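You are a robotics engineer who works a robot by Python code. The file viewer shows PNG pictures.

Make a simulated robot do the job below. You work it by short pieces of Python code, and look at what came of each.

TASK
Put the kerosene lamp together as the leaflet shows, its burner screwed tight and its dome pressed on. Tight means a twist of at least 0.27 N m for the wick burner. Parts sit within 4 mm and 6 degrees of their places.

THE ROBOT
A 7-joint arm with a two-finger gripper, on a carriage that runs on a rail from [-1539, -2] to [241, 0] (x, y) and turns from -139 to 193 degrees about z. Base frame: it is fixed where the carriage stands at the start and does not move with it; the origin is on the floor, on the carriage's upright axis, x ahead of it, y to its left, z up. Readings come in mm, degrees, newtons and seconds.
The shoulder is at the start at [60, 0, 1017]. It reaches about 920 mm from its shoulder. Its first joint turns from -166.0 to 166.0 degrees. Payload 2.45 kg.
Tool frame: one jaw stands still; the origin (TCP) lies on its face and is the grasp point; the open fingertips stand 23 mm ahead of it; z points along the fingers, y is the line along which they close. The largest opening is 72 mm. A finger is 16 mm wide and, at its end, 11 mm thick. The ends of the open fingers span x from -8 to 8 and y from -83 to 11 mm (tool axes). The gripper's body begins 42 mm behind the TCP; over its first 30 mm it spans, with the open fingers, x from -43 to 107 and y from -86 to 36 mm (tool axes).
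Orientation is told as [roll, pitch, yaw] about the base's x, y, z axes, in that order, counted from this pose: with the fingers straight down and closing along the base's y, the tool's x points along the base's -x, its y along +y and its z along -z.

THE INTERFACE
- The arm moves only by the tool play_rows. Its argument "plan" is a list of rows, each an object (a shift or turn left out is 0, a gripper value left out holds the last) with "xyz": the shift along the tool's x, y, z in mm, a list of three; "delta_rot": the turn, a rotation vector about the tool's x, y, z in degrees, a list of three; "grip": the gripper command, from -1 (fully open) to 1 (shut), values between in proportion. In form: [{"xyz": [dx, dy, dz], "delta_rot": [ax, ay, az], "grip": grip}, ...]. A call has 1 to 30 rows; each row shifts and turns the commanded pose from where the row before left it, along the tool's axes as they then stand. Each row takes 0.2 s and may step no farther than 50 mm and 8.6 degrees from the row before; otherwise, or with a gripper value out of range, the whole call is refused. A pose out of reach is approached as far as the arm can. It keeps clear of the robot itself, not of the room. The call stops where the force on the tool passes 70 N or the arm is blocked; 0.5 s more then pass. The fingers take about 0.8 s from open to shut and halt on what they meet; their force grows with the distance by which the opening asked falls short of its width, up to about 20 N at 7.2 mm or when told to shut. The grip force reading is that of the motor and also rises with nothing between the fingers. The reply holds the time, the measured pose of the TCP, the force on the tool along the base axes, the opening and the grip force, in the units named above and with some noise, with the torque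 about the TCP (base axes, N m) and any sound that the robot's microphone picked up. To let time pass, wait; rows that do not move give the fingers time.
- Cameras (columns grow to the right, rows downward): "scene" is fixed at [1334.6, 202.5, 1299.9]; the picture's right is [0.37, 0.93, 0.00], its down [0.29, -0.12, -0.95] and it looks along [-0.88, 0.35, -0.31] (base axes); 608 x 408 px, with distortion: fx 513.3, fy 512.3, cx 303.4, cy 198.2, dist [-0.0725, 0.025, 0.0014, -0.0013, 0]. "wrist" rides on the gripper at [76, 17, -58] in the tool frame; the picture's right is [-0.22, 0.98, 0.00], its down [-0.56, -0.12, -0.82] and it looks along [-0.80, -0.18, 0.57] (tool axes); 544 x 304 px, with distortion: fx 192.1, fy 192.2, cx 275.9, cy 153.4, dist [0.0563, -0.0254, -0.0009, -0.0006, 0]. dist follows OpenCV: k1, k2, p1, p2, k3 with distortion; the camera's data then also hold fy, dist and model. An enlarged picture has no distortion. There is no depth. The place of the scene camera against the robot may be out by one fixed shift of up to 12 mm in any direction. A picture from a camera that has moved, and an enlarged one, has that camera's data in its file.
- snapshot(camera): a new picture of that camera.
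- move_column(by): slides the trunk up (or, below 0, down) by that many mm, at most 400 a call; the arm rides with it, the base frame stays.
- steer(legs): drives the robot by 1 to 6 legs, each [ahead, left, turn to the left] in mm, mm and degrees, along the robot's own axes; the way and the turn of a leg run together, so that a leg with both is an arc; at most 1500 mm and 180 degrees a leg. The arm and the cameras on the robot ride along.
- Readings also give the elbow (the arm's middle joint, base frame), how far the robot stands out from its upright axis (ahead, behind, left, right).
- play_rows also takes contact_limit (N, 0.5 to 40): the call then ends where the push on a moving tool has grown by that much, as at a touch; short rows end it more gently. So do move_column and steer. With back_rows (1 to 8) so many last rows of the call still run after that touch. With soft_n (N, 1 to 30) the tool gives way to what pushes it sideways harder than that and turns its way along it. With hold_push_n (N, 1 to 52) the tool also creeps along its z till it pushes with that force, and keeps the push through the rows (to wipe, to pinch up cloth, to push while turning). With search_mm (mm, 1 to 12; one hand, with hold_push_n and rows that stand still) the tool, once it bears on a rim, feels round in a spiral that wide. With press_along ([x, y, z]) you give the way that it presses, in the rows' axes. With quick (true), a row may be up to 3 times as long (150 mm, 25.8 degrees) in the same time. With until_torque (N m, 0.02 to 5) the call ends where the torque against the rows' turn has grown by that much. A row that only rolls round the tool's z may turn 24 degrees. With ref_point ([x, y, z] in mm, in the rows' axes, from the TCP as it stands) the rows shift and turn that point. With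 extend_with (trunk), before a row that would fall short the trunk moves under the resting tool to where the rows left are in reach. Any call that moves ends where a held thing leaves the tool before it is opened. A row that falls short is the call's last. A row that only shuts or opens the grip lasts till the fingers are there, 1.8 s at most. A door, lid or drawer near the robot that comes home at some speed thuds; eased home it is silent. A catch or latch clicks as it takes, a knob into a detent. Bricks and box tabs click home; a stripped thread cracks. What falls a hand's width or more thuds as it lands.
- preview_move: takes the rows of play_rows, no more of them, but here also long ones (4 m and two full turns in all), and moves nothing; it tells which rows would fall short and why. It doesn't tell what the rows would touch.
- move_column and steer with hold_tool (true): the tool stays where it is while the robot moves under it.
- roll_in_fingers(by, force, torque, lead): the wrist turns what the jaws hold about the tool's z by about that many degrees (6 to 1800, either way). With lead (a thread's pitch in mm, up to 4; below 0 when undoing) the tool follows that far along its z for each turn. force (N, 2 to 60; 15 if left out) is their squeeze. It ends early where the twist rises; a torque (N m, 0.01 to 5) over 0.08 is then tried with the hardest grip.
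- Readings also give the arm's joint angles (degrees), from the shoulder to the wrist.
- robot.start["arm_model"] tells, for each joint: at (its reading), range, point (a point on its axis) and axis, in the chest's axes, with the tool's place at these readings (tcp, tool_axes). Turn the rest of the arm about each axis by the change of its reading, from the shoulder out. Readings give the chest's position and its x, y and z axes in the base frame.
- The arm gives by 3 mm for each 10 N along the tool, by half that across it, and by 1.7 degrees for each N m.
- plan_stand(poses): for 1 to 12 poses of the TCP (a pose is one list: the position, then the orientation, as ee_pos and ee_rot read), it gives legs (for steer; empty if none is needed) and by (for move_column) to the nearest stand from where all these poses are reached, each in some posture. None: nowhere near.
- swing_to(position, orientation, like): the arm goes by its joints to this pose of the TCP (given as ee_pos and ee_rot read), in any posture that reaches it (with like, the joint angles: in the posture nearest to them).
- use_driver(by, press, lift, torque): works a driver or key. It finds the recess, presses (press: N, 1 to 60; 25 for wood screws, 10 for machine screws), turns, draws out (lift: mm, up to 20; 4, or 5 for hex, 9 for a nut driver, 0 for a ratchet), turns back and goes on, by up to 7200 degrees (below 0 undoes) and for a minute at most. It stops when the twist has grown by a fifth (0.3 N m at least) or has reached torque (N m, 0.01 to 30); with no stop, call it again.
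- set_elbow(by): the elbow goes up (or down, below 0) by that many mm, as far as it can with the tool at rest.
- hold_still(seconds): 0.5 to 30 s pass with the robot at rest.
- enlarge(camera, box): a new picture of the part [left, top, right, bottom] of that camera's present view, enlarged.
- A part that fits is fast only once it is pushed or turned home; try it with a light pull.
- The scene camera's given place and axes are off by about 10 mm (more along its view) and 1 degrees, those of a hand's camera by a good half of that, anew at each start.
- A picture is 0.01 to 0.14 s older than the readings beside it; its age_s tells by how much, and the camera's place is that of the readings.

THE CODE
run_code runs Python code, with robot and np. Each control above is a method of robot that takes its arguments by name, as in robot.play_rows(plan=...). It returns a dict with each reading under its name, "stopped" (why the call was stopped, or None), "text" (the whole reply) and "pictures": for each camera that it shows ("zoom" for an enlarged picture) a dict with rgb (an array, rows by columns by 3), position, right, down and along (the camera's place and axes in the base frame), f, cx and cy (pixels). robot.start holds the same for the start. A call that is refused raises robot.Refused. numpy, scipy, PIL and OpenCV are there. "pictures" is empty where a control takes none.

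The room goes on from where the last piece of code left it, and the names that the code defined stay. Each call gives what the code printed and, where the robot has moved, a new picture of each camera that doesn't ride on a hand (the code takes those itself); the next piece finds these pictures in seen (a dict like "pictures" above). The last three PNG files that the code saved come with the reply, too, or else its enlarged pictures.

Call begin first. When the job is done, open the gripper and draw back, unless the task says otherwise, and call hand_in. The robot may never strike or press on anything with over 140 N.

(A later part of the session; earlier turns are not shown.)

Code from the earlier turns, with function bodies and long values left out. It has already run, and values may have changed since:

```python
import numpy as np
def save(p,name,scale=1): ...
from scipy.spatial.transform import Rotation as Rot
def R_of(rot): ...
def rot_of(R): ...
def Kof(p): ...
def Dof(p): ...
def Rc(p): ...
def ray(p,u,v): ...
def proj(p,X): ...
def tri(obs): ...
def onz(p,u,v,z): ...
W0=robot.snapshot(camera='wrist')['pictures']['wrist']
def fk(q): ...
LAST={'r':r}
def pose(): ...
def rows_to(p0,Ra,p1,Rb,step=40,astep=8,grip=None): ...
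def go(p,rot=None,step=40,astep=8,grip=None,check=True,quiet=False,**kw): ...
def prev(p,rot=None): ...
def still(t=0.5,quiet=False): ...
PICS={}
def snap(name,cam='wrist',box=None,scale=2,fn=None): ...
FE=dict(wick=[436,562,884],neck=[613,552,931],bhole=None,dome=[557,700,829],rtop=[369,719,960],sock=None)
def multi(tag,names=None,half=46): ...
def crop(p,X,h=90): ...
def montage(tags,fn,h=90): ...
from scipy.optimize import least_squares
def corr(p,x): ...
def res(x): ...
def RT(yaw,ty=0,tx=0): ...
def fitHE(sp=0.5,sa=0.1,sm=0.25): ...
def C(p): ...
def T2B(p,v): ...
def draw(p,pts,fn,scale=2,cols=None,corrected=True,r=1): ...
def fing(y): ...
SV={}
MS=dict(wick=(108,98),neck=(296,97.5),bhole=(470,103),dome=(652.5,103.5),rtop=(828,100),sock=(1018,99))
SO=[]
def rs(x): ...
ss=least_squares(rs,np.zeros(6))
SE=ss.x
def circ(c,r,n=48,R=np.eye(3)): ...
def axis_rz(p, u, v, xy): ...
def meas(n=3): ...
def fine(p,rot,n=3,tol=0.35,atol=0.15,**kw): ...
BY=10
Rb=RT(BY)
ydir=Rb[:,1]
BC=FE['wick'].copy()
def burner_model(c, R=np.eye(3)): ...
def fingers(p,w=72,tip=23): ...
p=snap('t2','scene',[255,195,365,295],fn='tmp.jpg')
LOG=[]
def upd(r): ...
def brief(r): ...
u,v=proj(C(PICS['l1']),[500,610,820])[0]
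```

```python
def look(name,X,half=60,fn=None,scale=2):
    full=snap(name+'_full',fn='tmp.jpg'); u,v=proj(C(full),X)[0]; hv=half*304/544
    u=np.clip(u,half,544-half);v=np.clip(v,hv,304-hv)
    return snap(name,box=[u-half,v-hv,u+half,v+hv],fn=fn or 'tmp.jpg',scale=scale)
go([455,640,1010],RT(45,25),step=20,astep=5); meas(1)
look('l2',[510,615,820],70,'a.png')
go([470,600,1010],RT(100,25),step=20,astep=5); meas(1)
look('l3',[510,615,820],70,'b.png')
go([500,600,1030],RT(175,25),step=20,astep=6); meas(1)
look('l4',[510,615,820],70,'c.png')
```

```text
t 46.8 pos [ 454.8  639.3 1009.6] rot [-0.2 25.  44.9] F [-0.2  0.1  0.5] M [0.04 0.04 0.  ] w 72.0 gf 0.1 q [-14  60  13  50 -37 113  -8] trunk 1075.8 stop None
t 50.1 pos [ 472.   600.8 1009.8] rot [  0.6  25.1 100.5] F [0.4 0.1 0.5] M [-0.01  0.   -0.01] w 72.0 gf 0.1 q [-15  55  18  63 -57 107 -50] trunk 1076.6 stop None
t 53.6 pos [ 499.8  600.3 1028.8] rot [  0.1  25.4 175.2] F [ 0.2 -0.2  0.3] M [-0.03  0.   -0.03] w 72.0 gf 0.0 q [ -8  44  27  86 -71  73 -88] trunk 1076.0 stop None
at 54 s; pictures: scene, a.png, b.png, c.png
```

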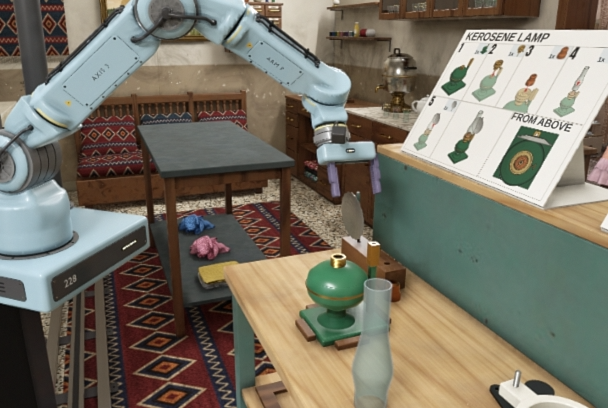

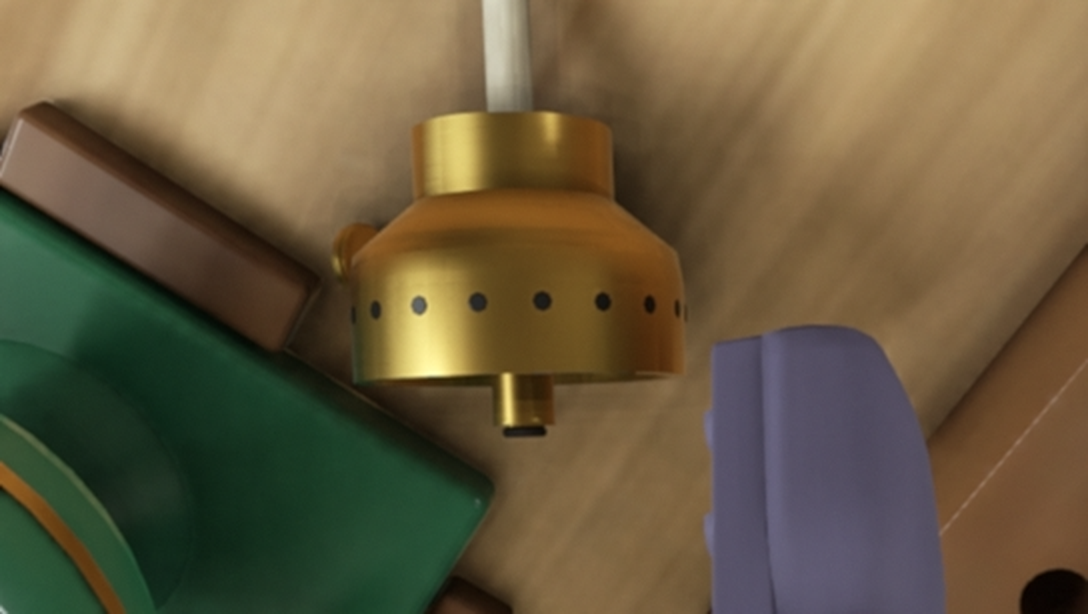

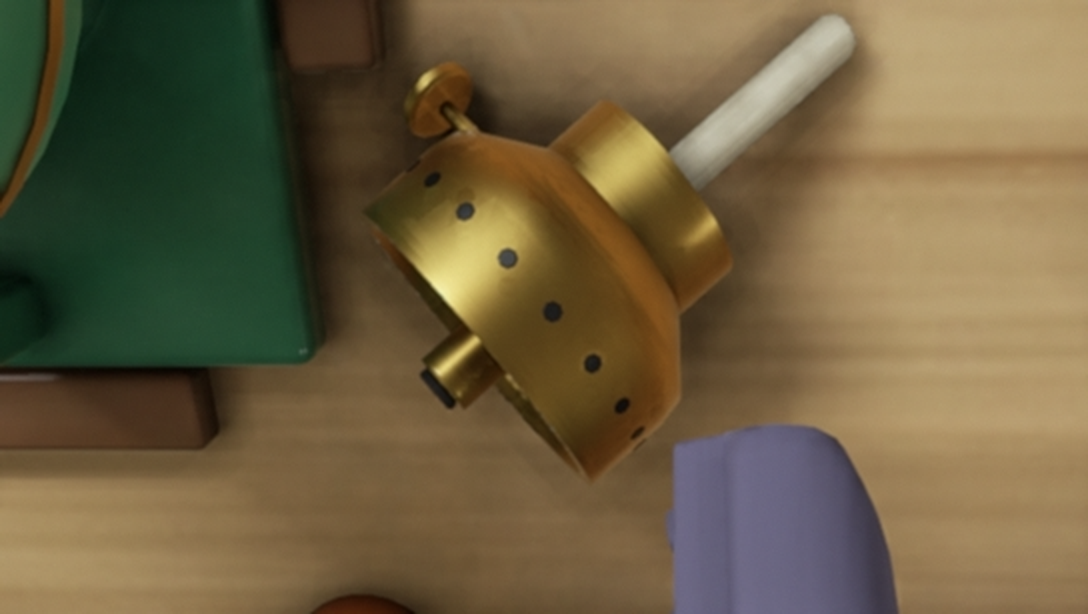

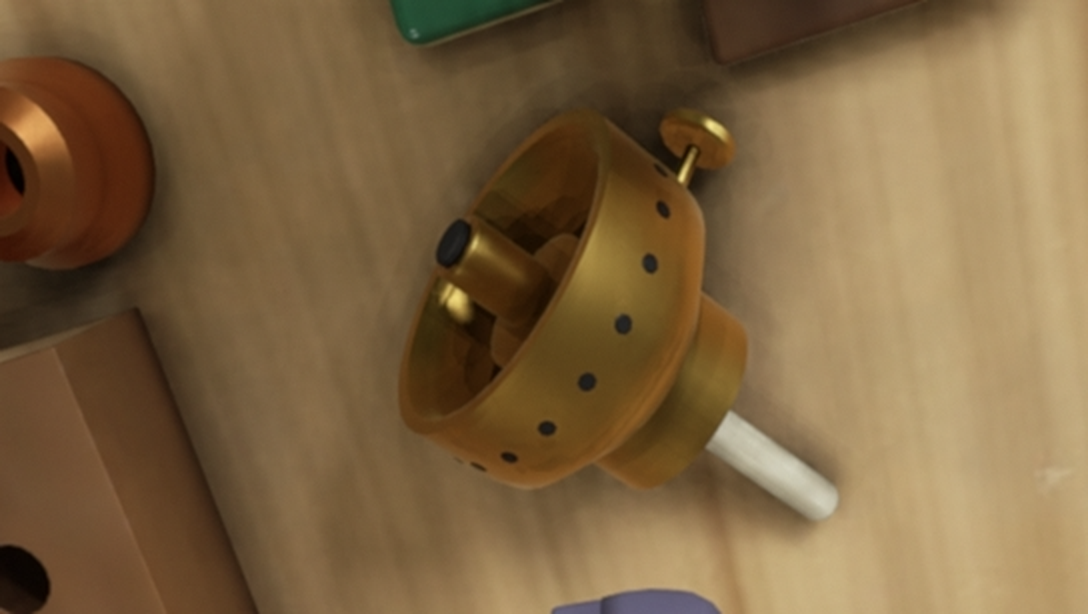

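```python
def O(name,u,v,s=2): return (C(PICS[name]),(u+.5)/s-.5,(v+.5)/s-.5)
top,e=tri([O('l2',524,435),O('l3',435,390),O('l4',453,243)]);print('top',top,np.array(e))
bot,e=tri([O('l1z',526,14),O('l3',841,27),O('l4',827,506)]);print('bot',bot,np.array(e))
kn,e=tri([O('l1z',376,307),O('l3',438,99),O('l4',698,139)]);print('knob',kn,np.array(e))
ax=(top-bot);print(np.linalg.norm(ax));ax/=np.linalg.norm(ax);print(ax,np.degrees(np.arcsin(ax[2])),np.degrees(np.arctan2(ax[1],ax[0])))
print('base corner',tri([O('l2',487,492),O('l3',308,356),O('l4',412,37)]))
print('cleat corner',tri([O('l2',318,281),O('l3',378,64),O('l4',722,62)]))
print('block corner low',onz(*O('l4',137,308),800),'top',onz(*O('l4',54,347),844.6))
def Rz_of(a):
    a=a/np.linalg.norm(a);x=np.cross([0,1,0],a) if abs(a[1])<.9 else np.cross([1,0,0],a);x/=np.linalg.norm(x);return np.c_[x,np.cross(a,x),a]
rim=top-9*ax; print('rim centre',rim)
for n,f in zip(['l2','l3','l4'],'abc'): draw(PICS[n],burner_model(rim,Rz_of(ax)),f+'.png')
```

```text
top [524.83 624.59 839.47] [0.29 0.36 0.38]
bot [458.39 574.37 804.19] [0.4  0.54 0.2 ]
knob [526.96 583.64 807.49] [0.24 0.4  0.19]
90.45399613119368
[0.73 0.56 0.39] 22.956523015746306 37.084744991100315
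base corner (array([555.03, 626.43, 809.48]), [np.float64(1.1666815140928826), np.float64(1.3245673512295983), np.float64(0.18959261698896623)])
cleat corner (array([536.98, 577.75, 805.48]), [np.float64(0.5340432371672211), np.float64(0.8830152183557028), np.float64(0.7018680534093518)])
block corner low [527.95 693.67 800.  ] top [528.06 692.91 844.6 ]
rim centre [518.22 619.59 835.96]
at 54 s; pictures: a.png, b.png, c.png
```

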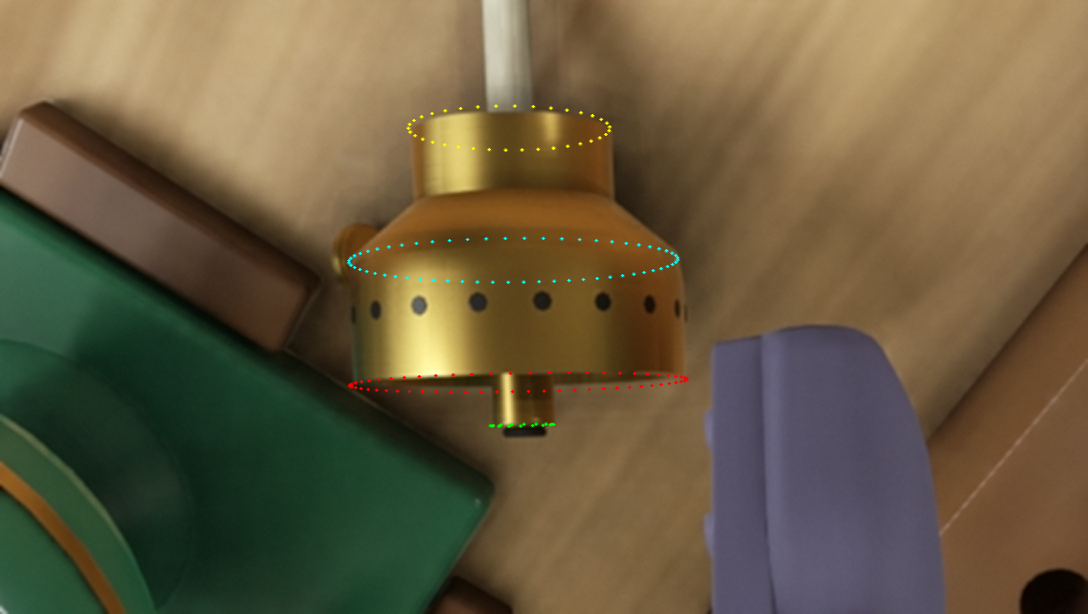

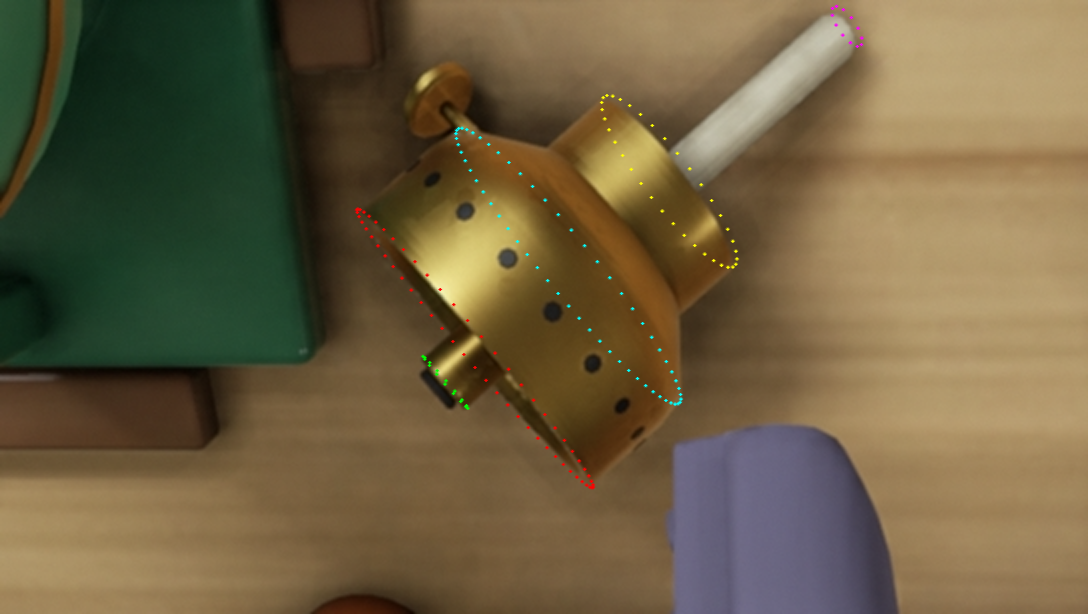

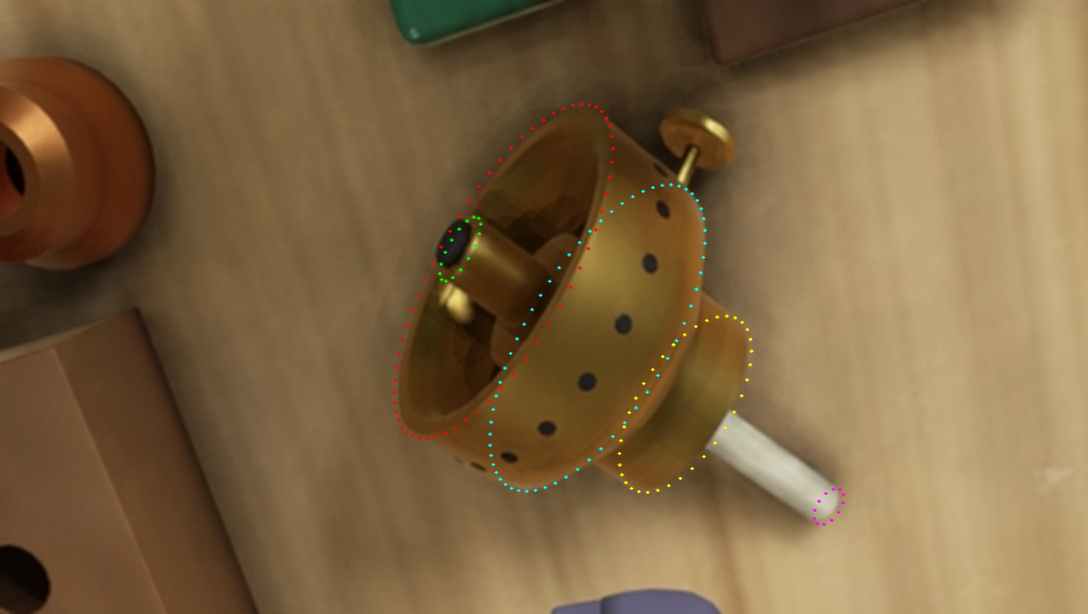

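```python
p=PICS['s_c']
for (u,v) in [(210,15),(203,50),(199,80),(207,115),(235,170)]: print('tank',axis_rz(p,u/2-.25,v/2-.25,FE['neck']))
CT=np.array([813.2,506.2,989.9])
for n,(u,v) in dict(tL=(538,84),tR=(701,86),nL=(526,365),nR=(684,385),bL=(469,590),bR=(714,590),cL=(484,700),cR=(681,715),eL=(480,790),eR=(677,800)).items(): print('chim',n,axis_rz(p,u/2-.25,v/2-.25,CT))
def boxpts(lo,hi,st=3):
    P=[]
    for a in range(3):
        b,c=[i for i in range(3) if i!=a]
        for vb in(lo[b],hi[b]):
            for vc in(lo[c],hi[c]):
                for t in np.arange(lo[a],hi[a]+.1,st):
                    q=np.zeros(3);q[a]=t;q[b]=vb;q[c]=vc;P.append(q)
    return np.array(P)
meas(1)
p=snap('h1','scene',[270,70,420,210],fn='tmp.jpg'); draw(p,[T2B(p,boxpts([-43,-86,-72],[107,36,-42])),fingers(p)],'a.png',scale=1.6)
go([470,560,1030],RT(68),step=20,astep=6); meas(1)
p=snap('h2','scene',[220,60,370,210],fn='tmp.jpg'); draw(p,[T2B(p,boxpts([-43,-86,-72],[107,36,-42])),fingers(p)],'b.png',scale=1.6)
```

```text
tank [ 51.47 904.8 ]
tank [ 53.44 893.42]
tank [ 54.54 883.59]
tank [ 52.06 871.94]
tank [ 43.47 853.4 ]
chim tL [ 17.44 987.58]
chim tR [-18.06 990.32]
chim nL [ 17.13 916.3 ]
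chim nR [-18.67 915.09]
chim bL [ 27.93 854.96]
chim bR [-28.59 862.15]
chim cL [ 23.28 824.41]
chim cR [-23.05 826.43]
chim eL [ 23.27 798.56]
chim eR [-23.47 802.34]
t 58.8 pos [ 469.2  560.3 1030.2] rot [ 0.   0.2 67.7] F [0.4 0.5 0.2] M [-0.01 -0.01  0.02] w 72.0 gf 0.2 q [ -2  38  25  92 -36  63   0] trunk 1077.3 stop None
at 59 s; pictures: scene, a.png, b.png
```

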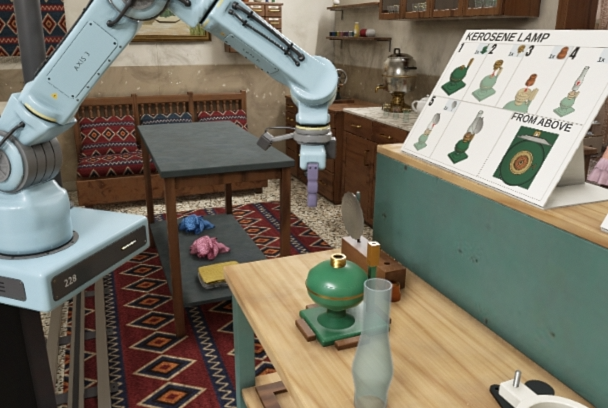

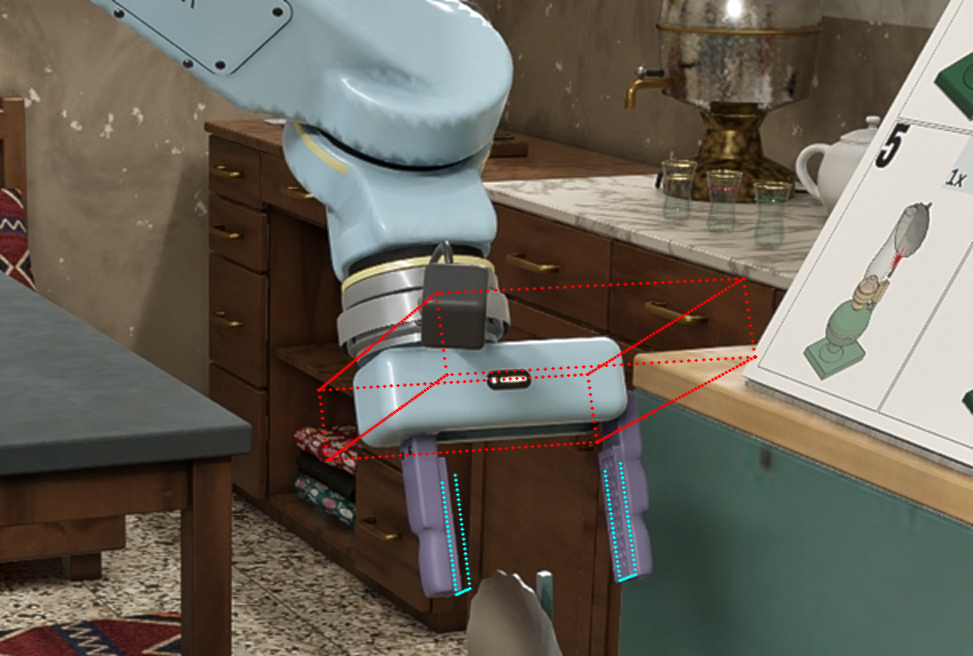

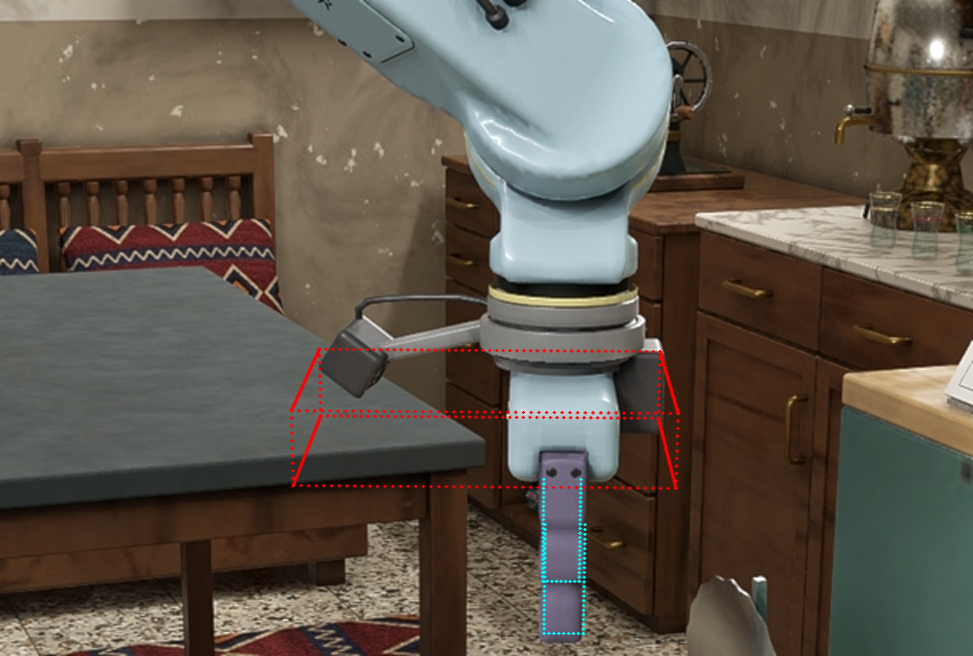

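```python
def handboxes(w):
    return [([-8.5,0,-52],[8.5,14,25]),([-8.5,-w-15,-52],[8.5,-w,25]),([-23,-76,-85],[23,32,-42]),([-44,-12,-80],[-20,37,-42]),([72,-3,-85],[108,37,-44]),([20,5,-100],[100,30,-65]),([-40,-40,-150],[40,40,-70]),([-58,-58,-245],[58,58,-130])]
def rev(c,prof,st=3):
    P=[]
    for (r0,z0),(r1,z1) in zip(prof[:-1],prof[1:]):
        for t in np.linspace(0,1,int(np.hypot(r1-r0,z1-z0)/st)+2):
            r=r0+(r1-r0)*t; P.append(circ([c[0],c[1],z0+(z1-z0)*t],r,max(6,int(2*np.pi*r/st))))
    return np.vstack(P)
def solid(lo,hi,st=4):
    g=np.meshgrid(*[np.linspace(l,h,int((h-l)/st)+2) for l,h in zip(lo,hi)]); return np.stack([a.ravel() for a in g],1)
OB=dict(tank=rev(FE['neck'],[(33,810),(15,830),(44,853),(53,872),(55,884),(52,905),(35,916),(13.5,921),(13.5,936)]),
 post=solid([600,608,810],[618,626,950],3),base=solid([548,490,800],[672,640,811],5),cleat=solid([535,520,800],[552,580,809]),
 block=solid([335,688,800],[530,750,845],6),dome=rev(FE['dome'],[(17,800),(17,812),(14,831),(0,836)]),
 refl=solid([315,690,845],[427,716,965],5),chim=rev(CT,[(24,800),(24,825),(29,858),(18,915),(18,990)]),
 table=solid([290,405,799],[950,800,800],10),wall=solid([290,785,800],[950,800,1070],12))
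def clear(p,R,w=72,skip=()):
    out={}
    for n,P in OB.items():
        if n in skip: continue
        L=(P-p)@R; out[n]=round(min(np.linalg.norm(np.maximum(np.maximum(np.array(lo)-L,L-np.array(hi)),0),axis=1).min() for lo,hi in handboxes(w)),1)
    return {k:float(v) for k,v in out.items() if v<45}
G=rim-10*ax
for th in (0,-10,-15,-20):
    Rg=Rot.from_rotvec(ax*np.radians(th)).as_matrix()@RT(37.1)
    Pg=G+34*Rg[:,1]-15*Rg[:,2]
    print(th,Pg,rot_of(Rg),[clear(Pg-d*Rg[:,2],Rg) for d in (0,40,80)])
    L=(kn-Pg)@Rg; print('knob in tool',L)
```

```text
0 [490.37 641.16 847.06] [ 0.   0.  37.1] [{'tank': 10.4, 'post': 39.4, 'base': 11.1, 'cleat': 13.1, 'block': 30.5, 'refl': 22.7, 'table': 22.1}, {'tank': 10.4, 'block': 35.0, 'refl': 37.2}, {'tank': 12.9}]
knob in tool [  5.51 -67.95  39.57]
-10 [491.13 644.1  841.43] [-9.2  -0.31 33.22] [{'tank': 18.2, 'base': 19.0, 'cleat': 19.4, 'block': 26.7, 'refl': 0.0, 'table': 14.6, 'wall': 29.8}, {'tank': 18.2, 'block': 27.3, 'refl': 12.8, 'wall': 29.8}, {'tank': 25.4, 'refl': 20.6, 'wall': 29.8}]
knob in tool [  3.33 -63.88  44.72]
-15 [491.79 645.27 838.52] [-13.79  -0.7   31.31] [{'tank': 21.0, 'base': 22.7, 'cleat': 22.6, 'block': 24.2, 'refl': 0.0, 'table': 10.9, 'wall': 13.8}, {'tank': 21.3, 'block': 24.2, 'refl': 0.0, 'wall': 11.4}, {'tank': 32.1, 'refl': 9.2, 'wall': 11.4}]
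knob in tool [  2.36 -61.49  47.02]
-20 [492.63 646.22 835.59] [-18.36  -1.24  29.43] [{'tank': 23.2, 'base': 26.0, 'cleat': 25.7, 'block': 19.3, 'refl': 0.0, 'table': 7.7, 'wall': 2.4}, {'tank': 24.3, 'block': 21.4, 'refl': 0.0, 'wall': 0.0}, {'tank': 38.9, 'block': 40.2, 'refl': 0.0, 'wall': 0.0}]
knob in tool [  1.46 -58.9   49.13]
at 59 s; pictures: none, as the robot has not moved
```

```python
Rg=Rot.from_rotvec(ax*np.radians(-4)).as_matrix()@RT(37.1)
Pg=G+34*Rg[:,1]-15*Rg[:,2]
print([clear(Pg-d*Rg[:,2],Rg) for d in (0,40,80,150)])
go(Pg-170*Rg[:,2],Rg,step=20,astep=6)
go(Pg-45*Rg[:,2],Rg,step=8,contact_limit=5)
fine(Pg-45*Rg[:,2],Rg,n=2)
p=snap('t',box=[110,20,380,190],fn='tmp.jpg'); draw(p,burner_model(rim,Rz_of(ax))+[fingers(p)],'a.png')
```

```text
[{'tank': 13.7, 'base': 14.3, 'cleat': 15.7, 'block': 29.2, 'refl': 11.1, 'table': 19.1}, {'tank': 13.7, 'block': 31.7, 'refl': 27.8}, {'tank': 17.7, 'refl': 35.8}, {}]
t 60.9 pos [ 482.2  650.1 1015.8] rot [-3.6 -0.2 35.5] F [-0.7 -0.4  0.1] M [0.   0.02 0.01] w 72.0 gf 0.1 q [-15  51  13  66 -37  79  22] trunk 1077.3 stop None
t 66.4 pos [488.4 646.3 887.8] rot [-3.9  0.4 35.6] F [-1.  -0.2 -0.3] M [-0.03 -0.02  0.  ] w 72.0 gf 0.0 q [-14  61  14  70 -36  63  30] trunk 1075.8 stop None
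t 69.4 pos [488.3 643.6 889.6] rot [-3.6 -0.2 35.6] F [-0.13 -0.33  0.14] M [-0.01 -0.02  0.02] w 72.0 gf 0.0 q [-13  60  14  71 -35  62  31] trunk 1075.8 stop None
at 69 s; pictures: scene, a.png
```

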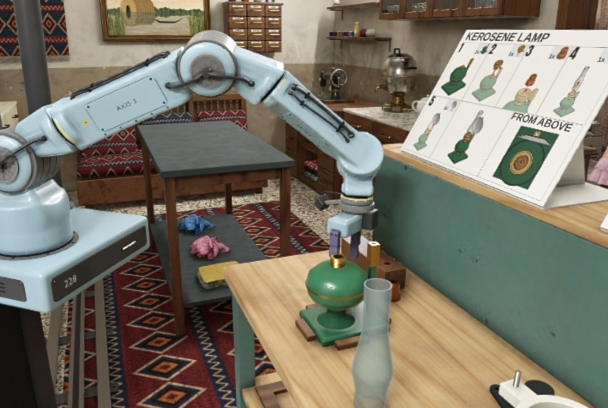

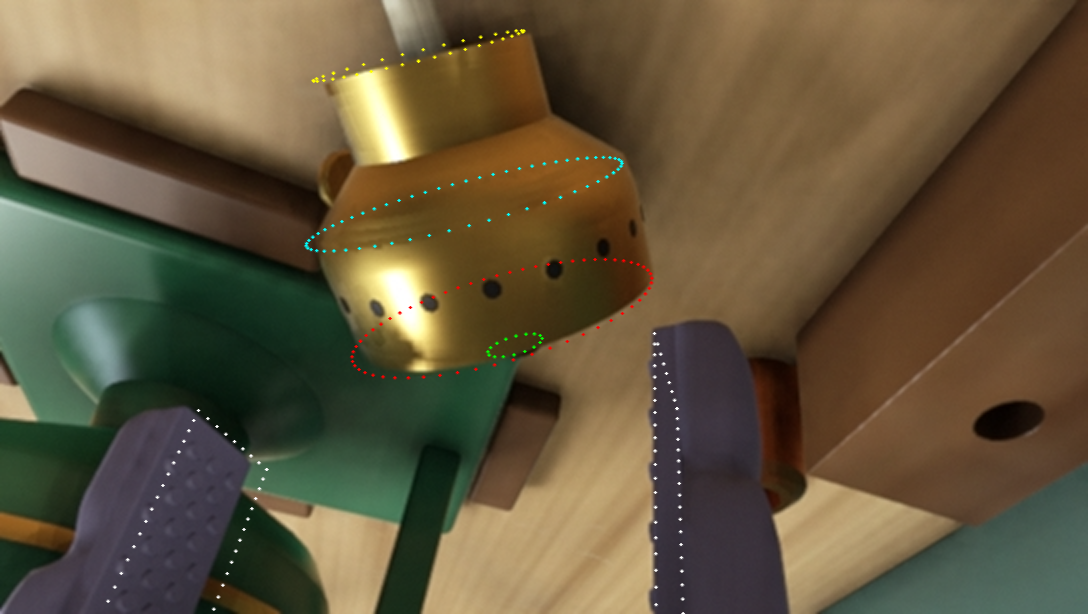

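```python
def gw(w): return float(np.clip(1-2*w/72,-1,1))
def grip(w,n=1,quiet=False):
    r=upd(robot.play_rows(plan=[{'grip':gw(w)}]*n))
    if not quiet: brief(r)
    return r
def grip_slow(w0,w1,st=3.5):
    ws=np.linspace(w0,w1,int(np.ceil(abs(w1-w0)/st))+1)[1:]
    r=upd(robot.play_rows(plan=[{'grip':gw(w)} for w in ws])); brief(r); return r
r=go(Pg,Rg,step=5,contact_limit=4)
if not r['stopped']:
    meas(1)
    Pg2=G+30*Rg[:,1]-15*Rg[:,2]
    fine(Pg2,Rg,n=2,step=2)
p=snap('t',box=[110,60,380,230],fn='tmp.jpg'); draw(p,burner_model(rim,Rz_of(ax))+[fingers(p)],'a.png')
```

```text
t 71.7 pos [489.6 643.4 847.7] rot [-3.6 -0.2 35.6] F [-0.8 -0.1  0. ] M [-0.03  0.   -0.03] w 72.0 gf 0.0 q [-14  64  13  71 -35  58  32] trunk 1075.8 stop None
t 75.8 pos [491.6 638.3 845. ] rot [-3.6 -0.1 35.6] F [-0.06 -0.24 -0.14] M [ 0.02 -0.01 -0.01] w 72.0 gf 0.0 q [-13  63  13  72 -35  57  33] trunk 1075.8 stop None
at 76 s; pictures: scene, a.png
```

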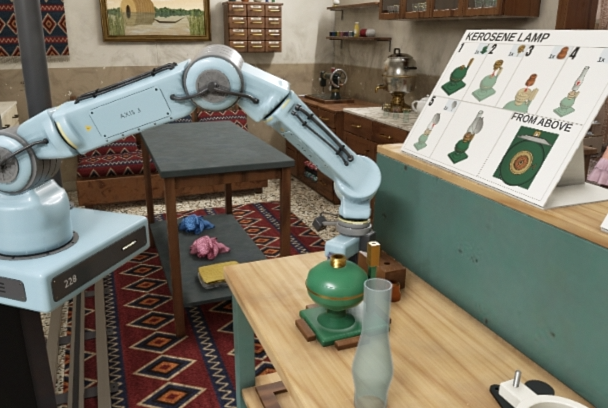

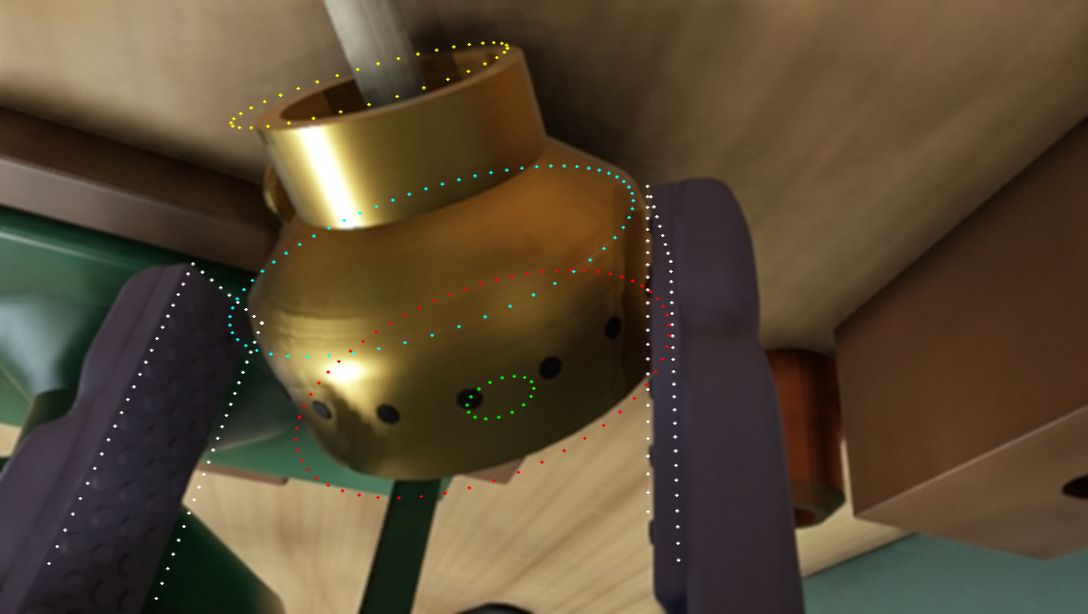

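```python
grip_slow(72,46); r=grip(0,2)
p=snap('t',box=[110,60,380,230],fn='a.png')
p0,Ra=pose()
go(p0-25*Ra[:,2],step=5); meas(2); brief(LAST['r'])
p=snap('t',box=[110,60,380,230],fn='b.png')
```

```text
t 77.5 pos [491.7 638.2 845. ] rot [-3.6 -0.1 35.6] F [ 0.4 -0.5  0.4] M [ 0.01 -0.02 -0.01] w 57.1 gf 19.7 q [-13  63  13  72 -35  57  33] trunk 1075.8 stop None
t 78.1 pos [491.7 638.2 845. ] rot [-3.6 -0.1 35.6] F [0.5 0.  0.2] M [-0.03 -0.01  0.02] w 57.1 gf 19.6 q [-13  63  13  72 -35  57  33] trunk 1075.8 stop None
t 79.6 pos [492.2 639.5 869.6] rot [-3.6 -0.1 35.6] F [ 0.   0.5 -1.4] M [0.02 0.04 0.01] w 57.1 gf 19.9 q [-13  61  13  72 -35  60  31] trunk 1075.8 stop None
t 80.6 pos [491.95 639.8  870.1 ] rot [-3.6 -0.1 35.6] F [-0.03  0.16 -0.93] M [ 0.01  0.04 -0.01] w 57.1 gf 20.1 q [-13  61  13  72 -35  60  31] trunk 1075.8 stop None
at 81 s; pictures: scene, a.png, b.png
```

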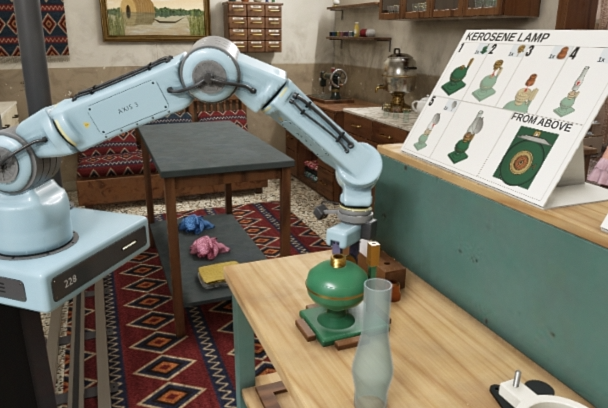

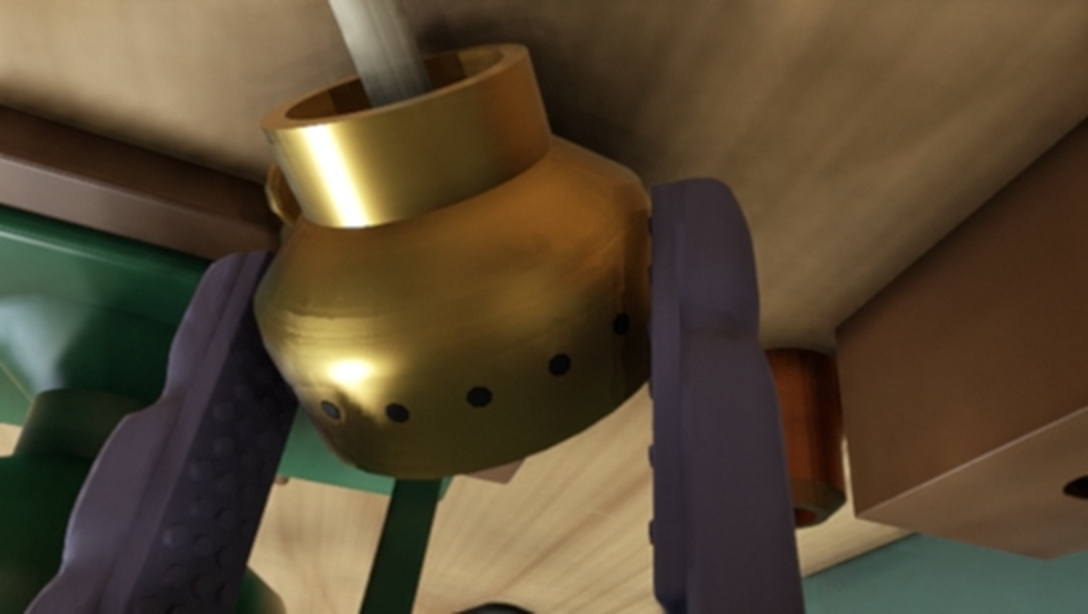

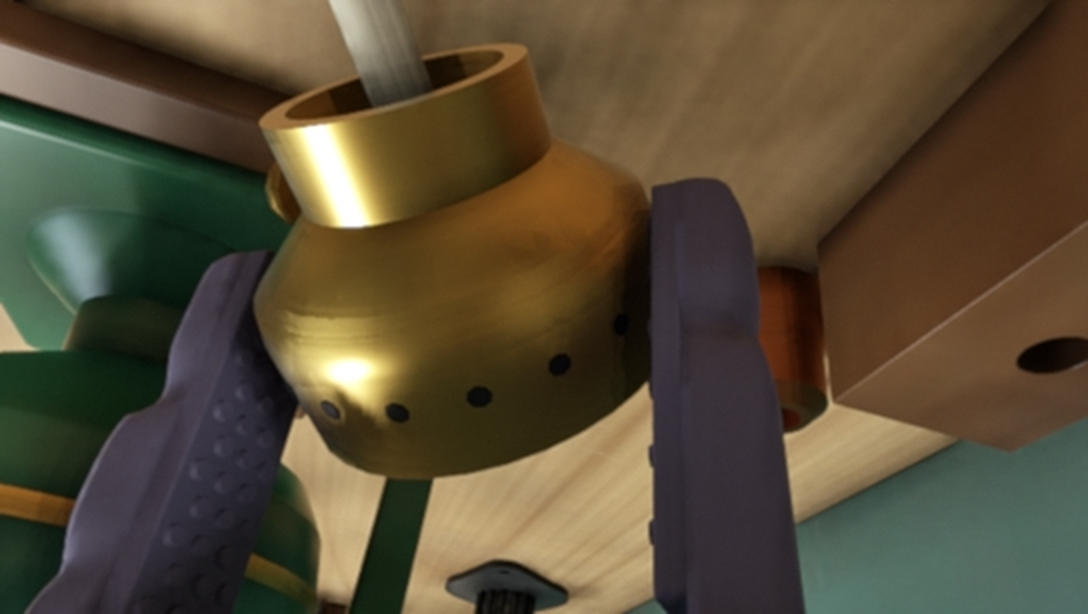

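```python
Pgr=np.array([491.7,638.2,845.]); 
Rz=lambda a:Rot.from_euler('z',a,degrees=True).as_matrix()
go(Pgr-150*Rg[:,2],Rg,step=12)
Rg2=Rz(143)@Rg; Pg3=np.array([440,515,G[2]])+Rz(143)@(Pgr-G); print(Pg3,rot_of(Rg2),clear(Pg3,Rg2))
go([450,540,1000],Rz(60)@Rg,step=15,astep=6)
go(Pg3+[0,0,155],Rg2,step=15,astep=6)
go(Pg3+[0,0,15],Rg2,step=10)
fine(Pg3+[0,0,10],Rg2,n=2)
p=snap('t','scene',[240,200,360,310],fn='a.png')
p=snap('t',box=[110,20,380,230],fn='b.png')
```

```text
t 83.1 pos [485.2 646.9 996.8] rot [-3.6 -0.2 35.6] F [ 0.7 -0.3 -1.6] M [ 0.05  0.   -0.01] w 57.1 gf 19.5 q [-14  51  13  68 -36  75  23] trunk 1075.8 stop None
[440.77 484.16 845.  ] [ -3.68  -0.05 178.54] {'tank': 36.0, 'table': 19.3}
t 85.4 pos [ 450.2  537.4 1002. ] rot [-3.7 -0.2 95.6] F [ 0.2 -0.1 -1.4] M [0.02 0.05 0.01] w 57.1 gf 19.7 q [ -2  37  28 101 -42  54 -15] trunk 1076.5 stop None
t 88.7 pos [441.3 484.9 997.1] rot [ -3.5   0.1 178.4] F [-0.9 -0.5  0.4] M [-0.04 -0.02  0.02] w 57.1 gf 19.9 q [ 17  38  49 114 -55  50 -85] trunk 1076.2 stop None
t 91.9 pos [438.7 485.  859.8] rot [ -3.5   0.1 178.3] F [ 0.1  0.2 -1.1] M [-0.04  0.    0.03] w 57.1 gf 19.9 q [  6  51  33 116 -67  32 -65] trunk 1076.2 stop None
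t 95.0 pos [439.8 483.2 856.9] rot [ -3.5   0.  178.4] F [ 0.11  0.02 -0.93] M [-0.05  0.04  0.01] w 57.1 gf 20.2 q [  6  51  32 116 -68  32 -65] trunk 1076.2 stop None
at 95 s; pictures: scene, a.png, b.png
```

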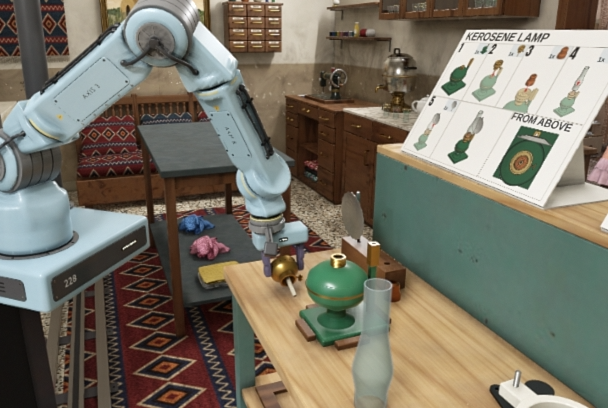

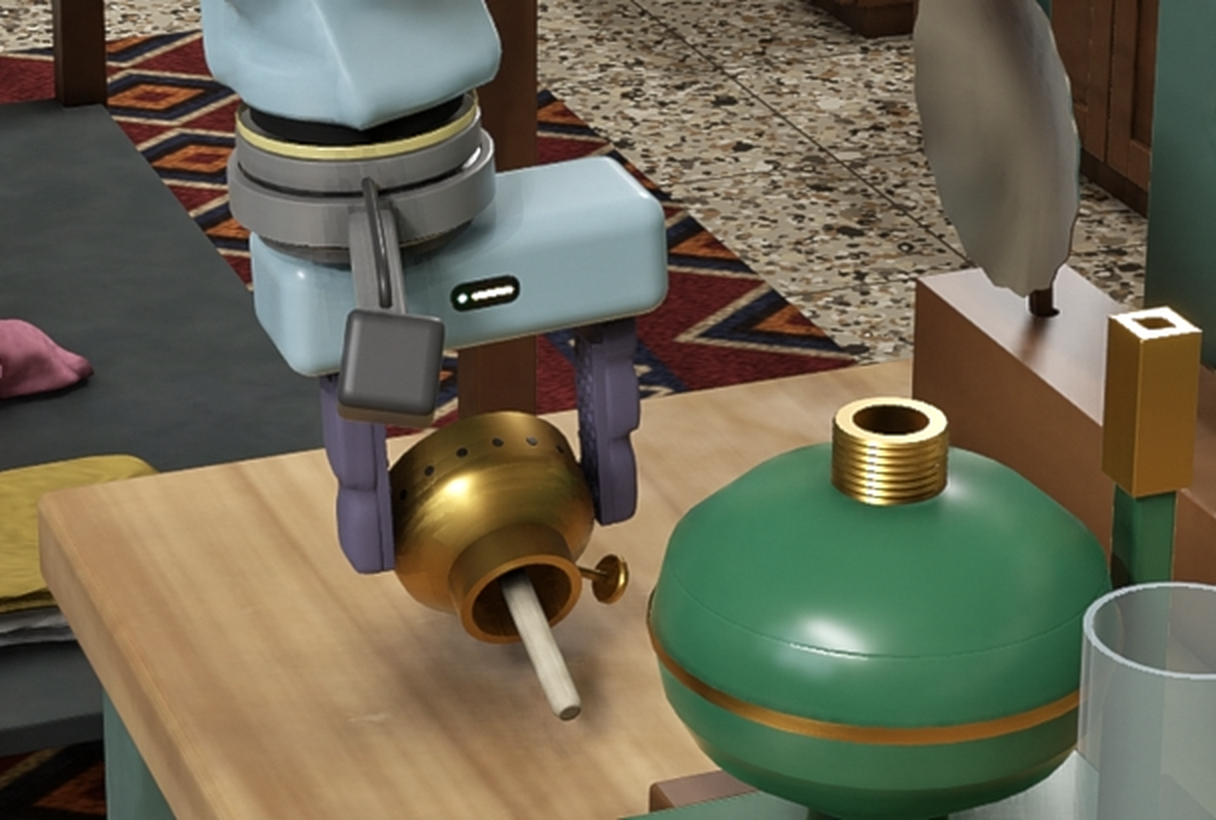

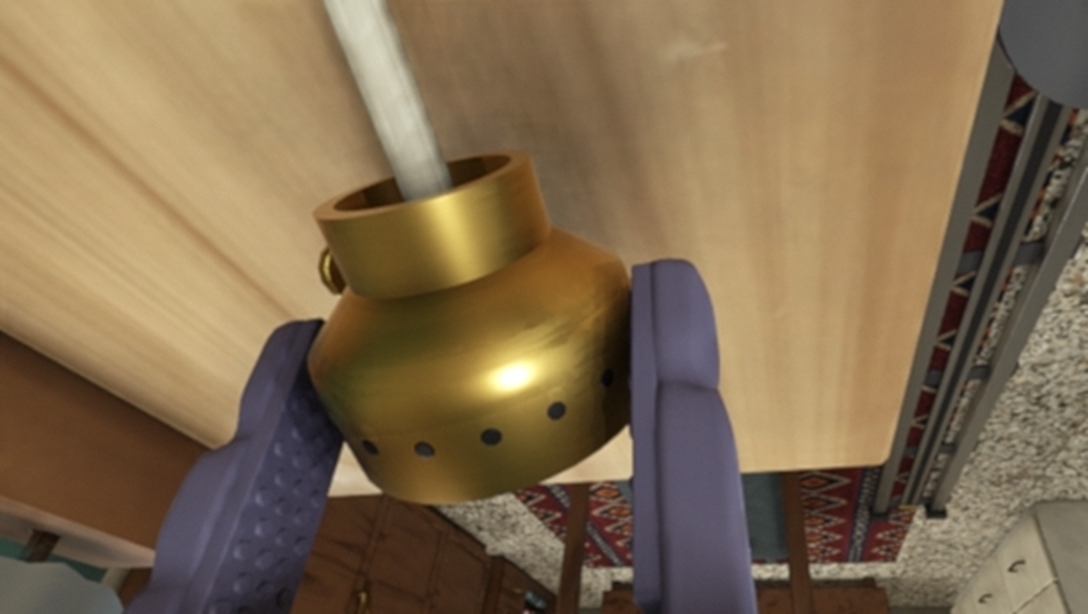

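```python
p0,Ra=pose()
r=go(p0-[0,0,16],step=1.0,contact_limit=2.0)
meas(1); brief(LAST['r'])
```

```text
>> 98.3 ["stopped in row 14: the force on the tool changed by as much as was asked; the commanded pose now lies on the row's line, as far along as the tool got"]
t 98.3 pos [440.7 484.9 846.1] rot [ -3.5   0.  178.4] F [0.1 0.6 0.2] M [ 0.02  0.   -0.02] w 57.1 gf 20.3 q [  6  52  32 116 -70  31 -62] trunk 1078.2 stop stopped in row 14: the force on the tool changed by as much as was asked; the commanded pose now lies on the row's line, as far along as the tool got
t 98.8 pos [440.6 484.9 846.1] rot [ -3.5   0.  178.4] F [ 0.07  0.31 -0.1 ] M [ 0.02 -0.01 -0.02] w 57.1 gf 20.0 q [  6  52  32 116 -70  31 -62] trunk 1078.2 stop None
at 99 s; pictures: scene
```

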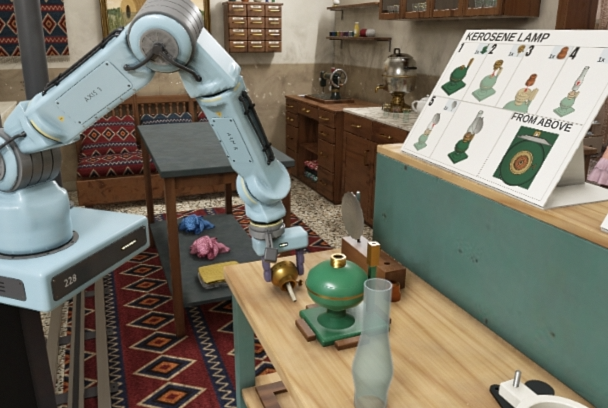

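```python
grip_slow(50,72); still(1)
p0,Ra=pose()
go(p0+4*Ra[:,1],step=1.5)
p0,Ra=pose()
go(p0-70*Ra[:,2],step=8)
meas(1); look('m0',[460,515,822],80,'a.png')
go([440,520,980],RT(90,25),step=15,astep=6); meas(1); look('m1',[460,515,822],80,'b.png')
go([410,540,960],RT(0,0),step=15,astep=6); meas(1); look('m2',[460,515,822],80,'c.png')
```

```text
t 100.8 pos [440.6 484.8 846.1] rot [ -3.5   0.  178.4] F [ 0.3 -0.8  0.2] M [ 0.01  0.04 -0.01] w 72.0 gf 0.0 q [  6  52  32 116 -70  31 -62] trunk 1078.2 stop None
t 101.8 pos [440.6 484.8 846.1] rot [ -3.5   0.  178.4] F [ 0.5 -0.5 -0.7] M [0.   0.05 0.01] w 72.0 gf 0.1 q [  6  52  32 116 -70  31 -62] trunk 1078.2 stop None
t 102.6 pos [440.7 480.1 845.3] rot [ -3.5   0.  178.4] F [-1.   0.4  0.4] M [ 0.   -0.01 -0.02] w 72.0 gf 0.1 q [  6  52  32 116 -70  30 -62] trunk 1078.2 stop None
t 104.8 pos [440.1 475.2 915.4] rot [ -3.5   0.  178.4] F [0.  0.1 0.3] M [ 0.   -0.01  0.  ] w 72.0 gf 0.0 q [ 12  45  40 118 -63  38 -72] trunk 1078.2 stop None
t 108.9 pos [438.2 519.7 980.9] rot [ 0.  24.9 90.3] F [0.9 0.  0.2] M [-0.03 -0.02  0.  ] w 72.0 gf 0.0 q [ -9  46  21  89 -46  88 -26] trunk 1077.7 stop None
t 113.1 pos [411.9 538.8 959.6] rot [ 0.1 -0.1  0.2] F [-0.6  0.4  1.1] M [-0.01  0.01  0.01] w 72.0 gf 0.1 q [-21  38   4 104 -15  44  66] trunk 1078.6 stop None
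at 114 s; pictures: scene, a.png, b.png, c.png
```

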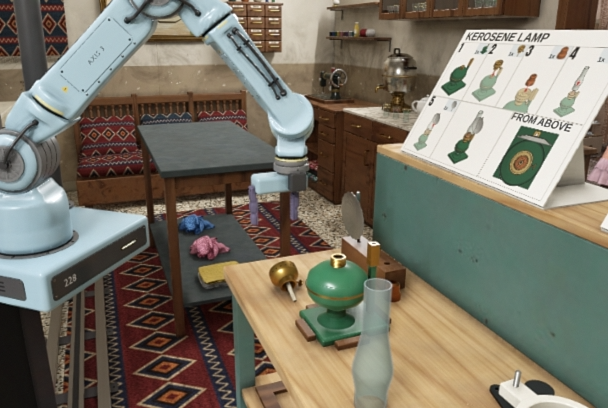

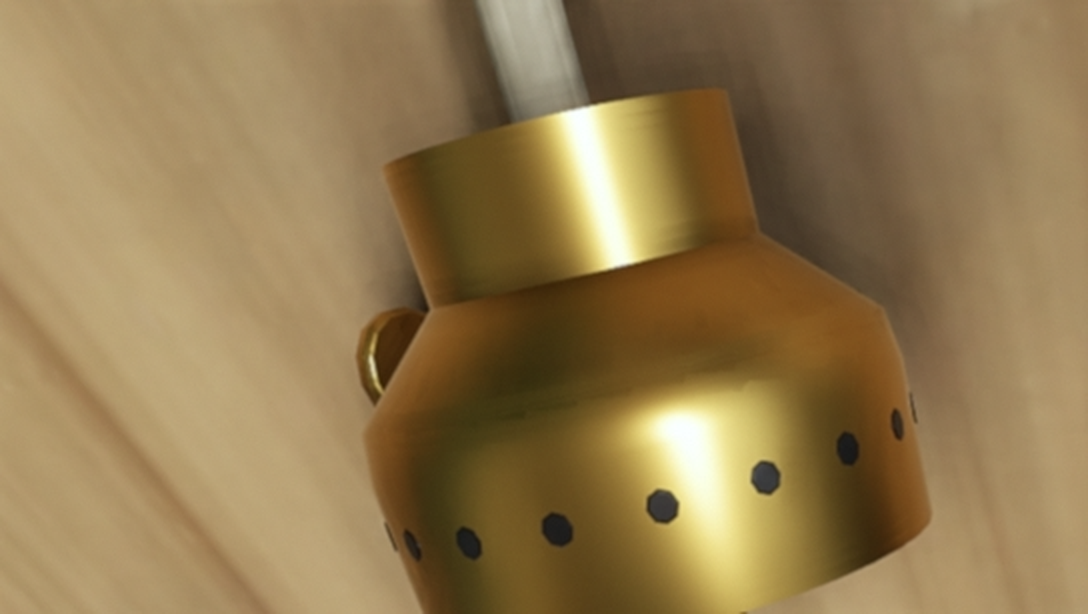

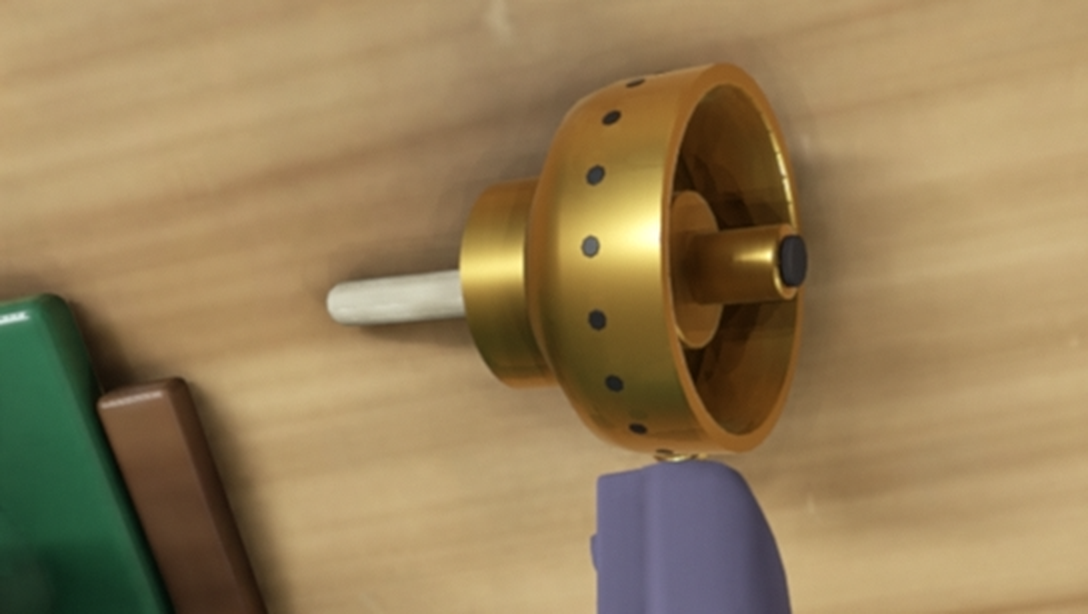

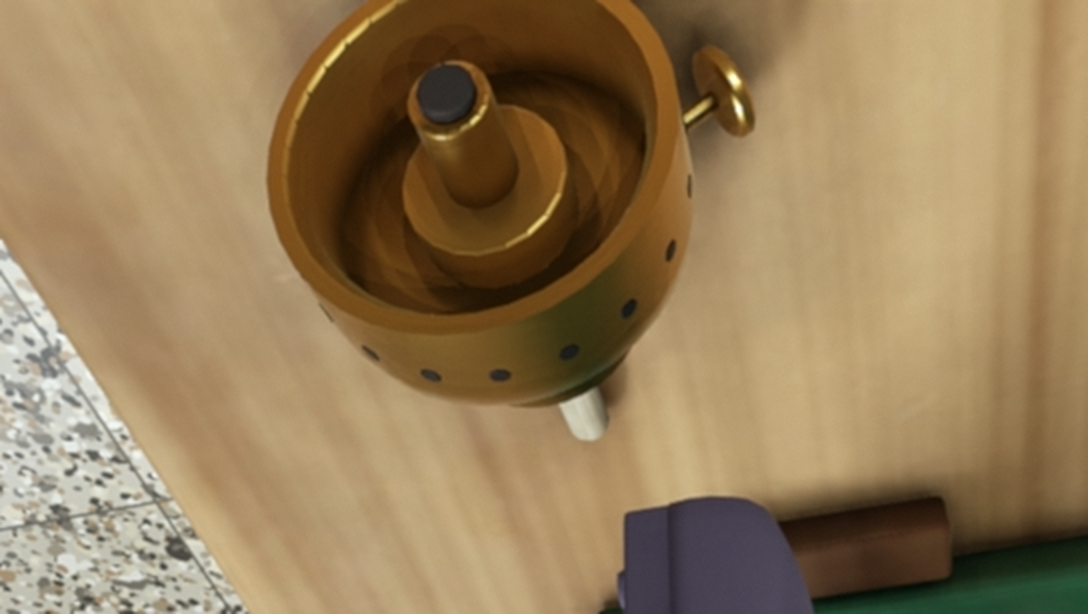

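```python
p=snap('m3','scene',[245,245,335,310],fn='tmp.jpg')
top,e=tri([O('m1',794,261),O('m2',445,93)]);print('top',top,np.array(e))
bot,e=tri([O('m1',336,303),O('m2',590,426)]);print('bot',bot,np.array(e))
ax=(top-bot);print(np.linalg.norm(ax));ax/=np.linalg.norm(ax);print(ax,np.degrees(np.arcsin(ax[2])),np.degrees(np.arctan2(ax[1],ax[0])))
rim=top-9*ax; print(rim)
def burner_model(c,R=np.eye(3)):
    z=R[:,2]; return [circ(c,28.3,60,R),circ(c-20.5*z,28.3,60,R),circ(c-42*z,16.8,36,R),circ(c-81*z,3.75,12,R),circ(c+7.2*z,5.5,16,R)]
for n,f in zip(['m1','m0','m3'],'abc'): draw(PICS[n],burner_model(rim,Rz_of(ax)),f+'.png')
z=-ax; y=np.cross(z,[0,0,1.]);y/=np.linalg.norm(y); x=np.cross(y,z); Ra2=np.c_[x,y,z]; print(Ra2,rot_of(Ra2))
Pa=rim+32*y-9*z
print(Pa,[clear(Pa-d*z,Ra2) for d in (0,40)])
prev(Pa-50*z+[0,0,80],Ra2)
```

```text
top [418.4  513.69 835.32] [0.42 0.42]
bot [503.19 512.27 800.13] [0.45 0.45]
91.8114450408275
[-0.92  0.02  0.38] 22.531850219888597 179.04426617063146
[426.71 513.55 831.87]
[[ 0.38 -0.02  0.92]
 [-0.01 -1.   -0.02]
 [ 0.92  0.   -0.38]] [  0.    67.47 179.04]
[417.86 481.69 835.32] [{'table': 11.1}, {'table': 26.4}]
every row is in reach
at 114 s; pictures: scene, a.png, b.png, c.png
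```

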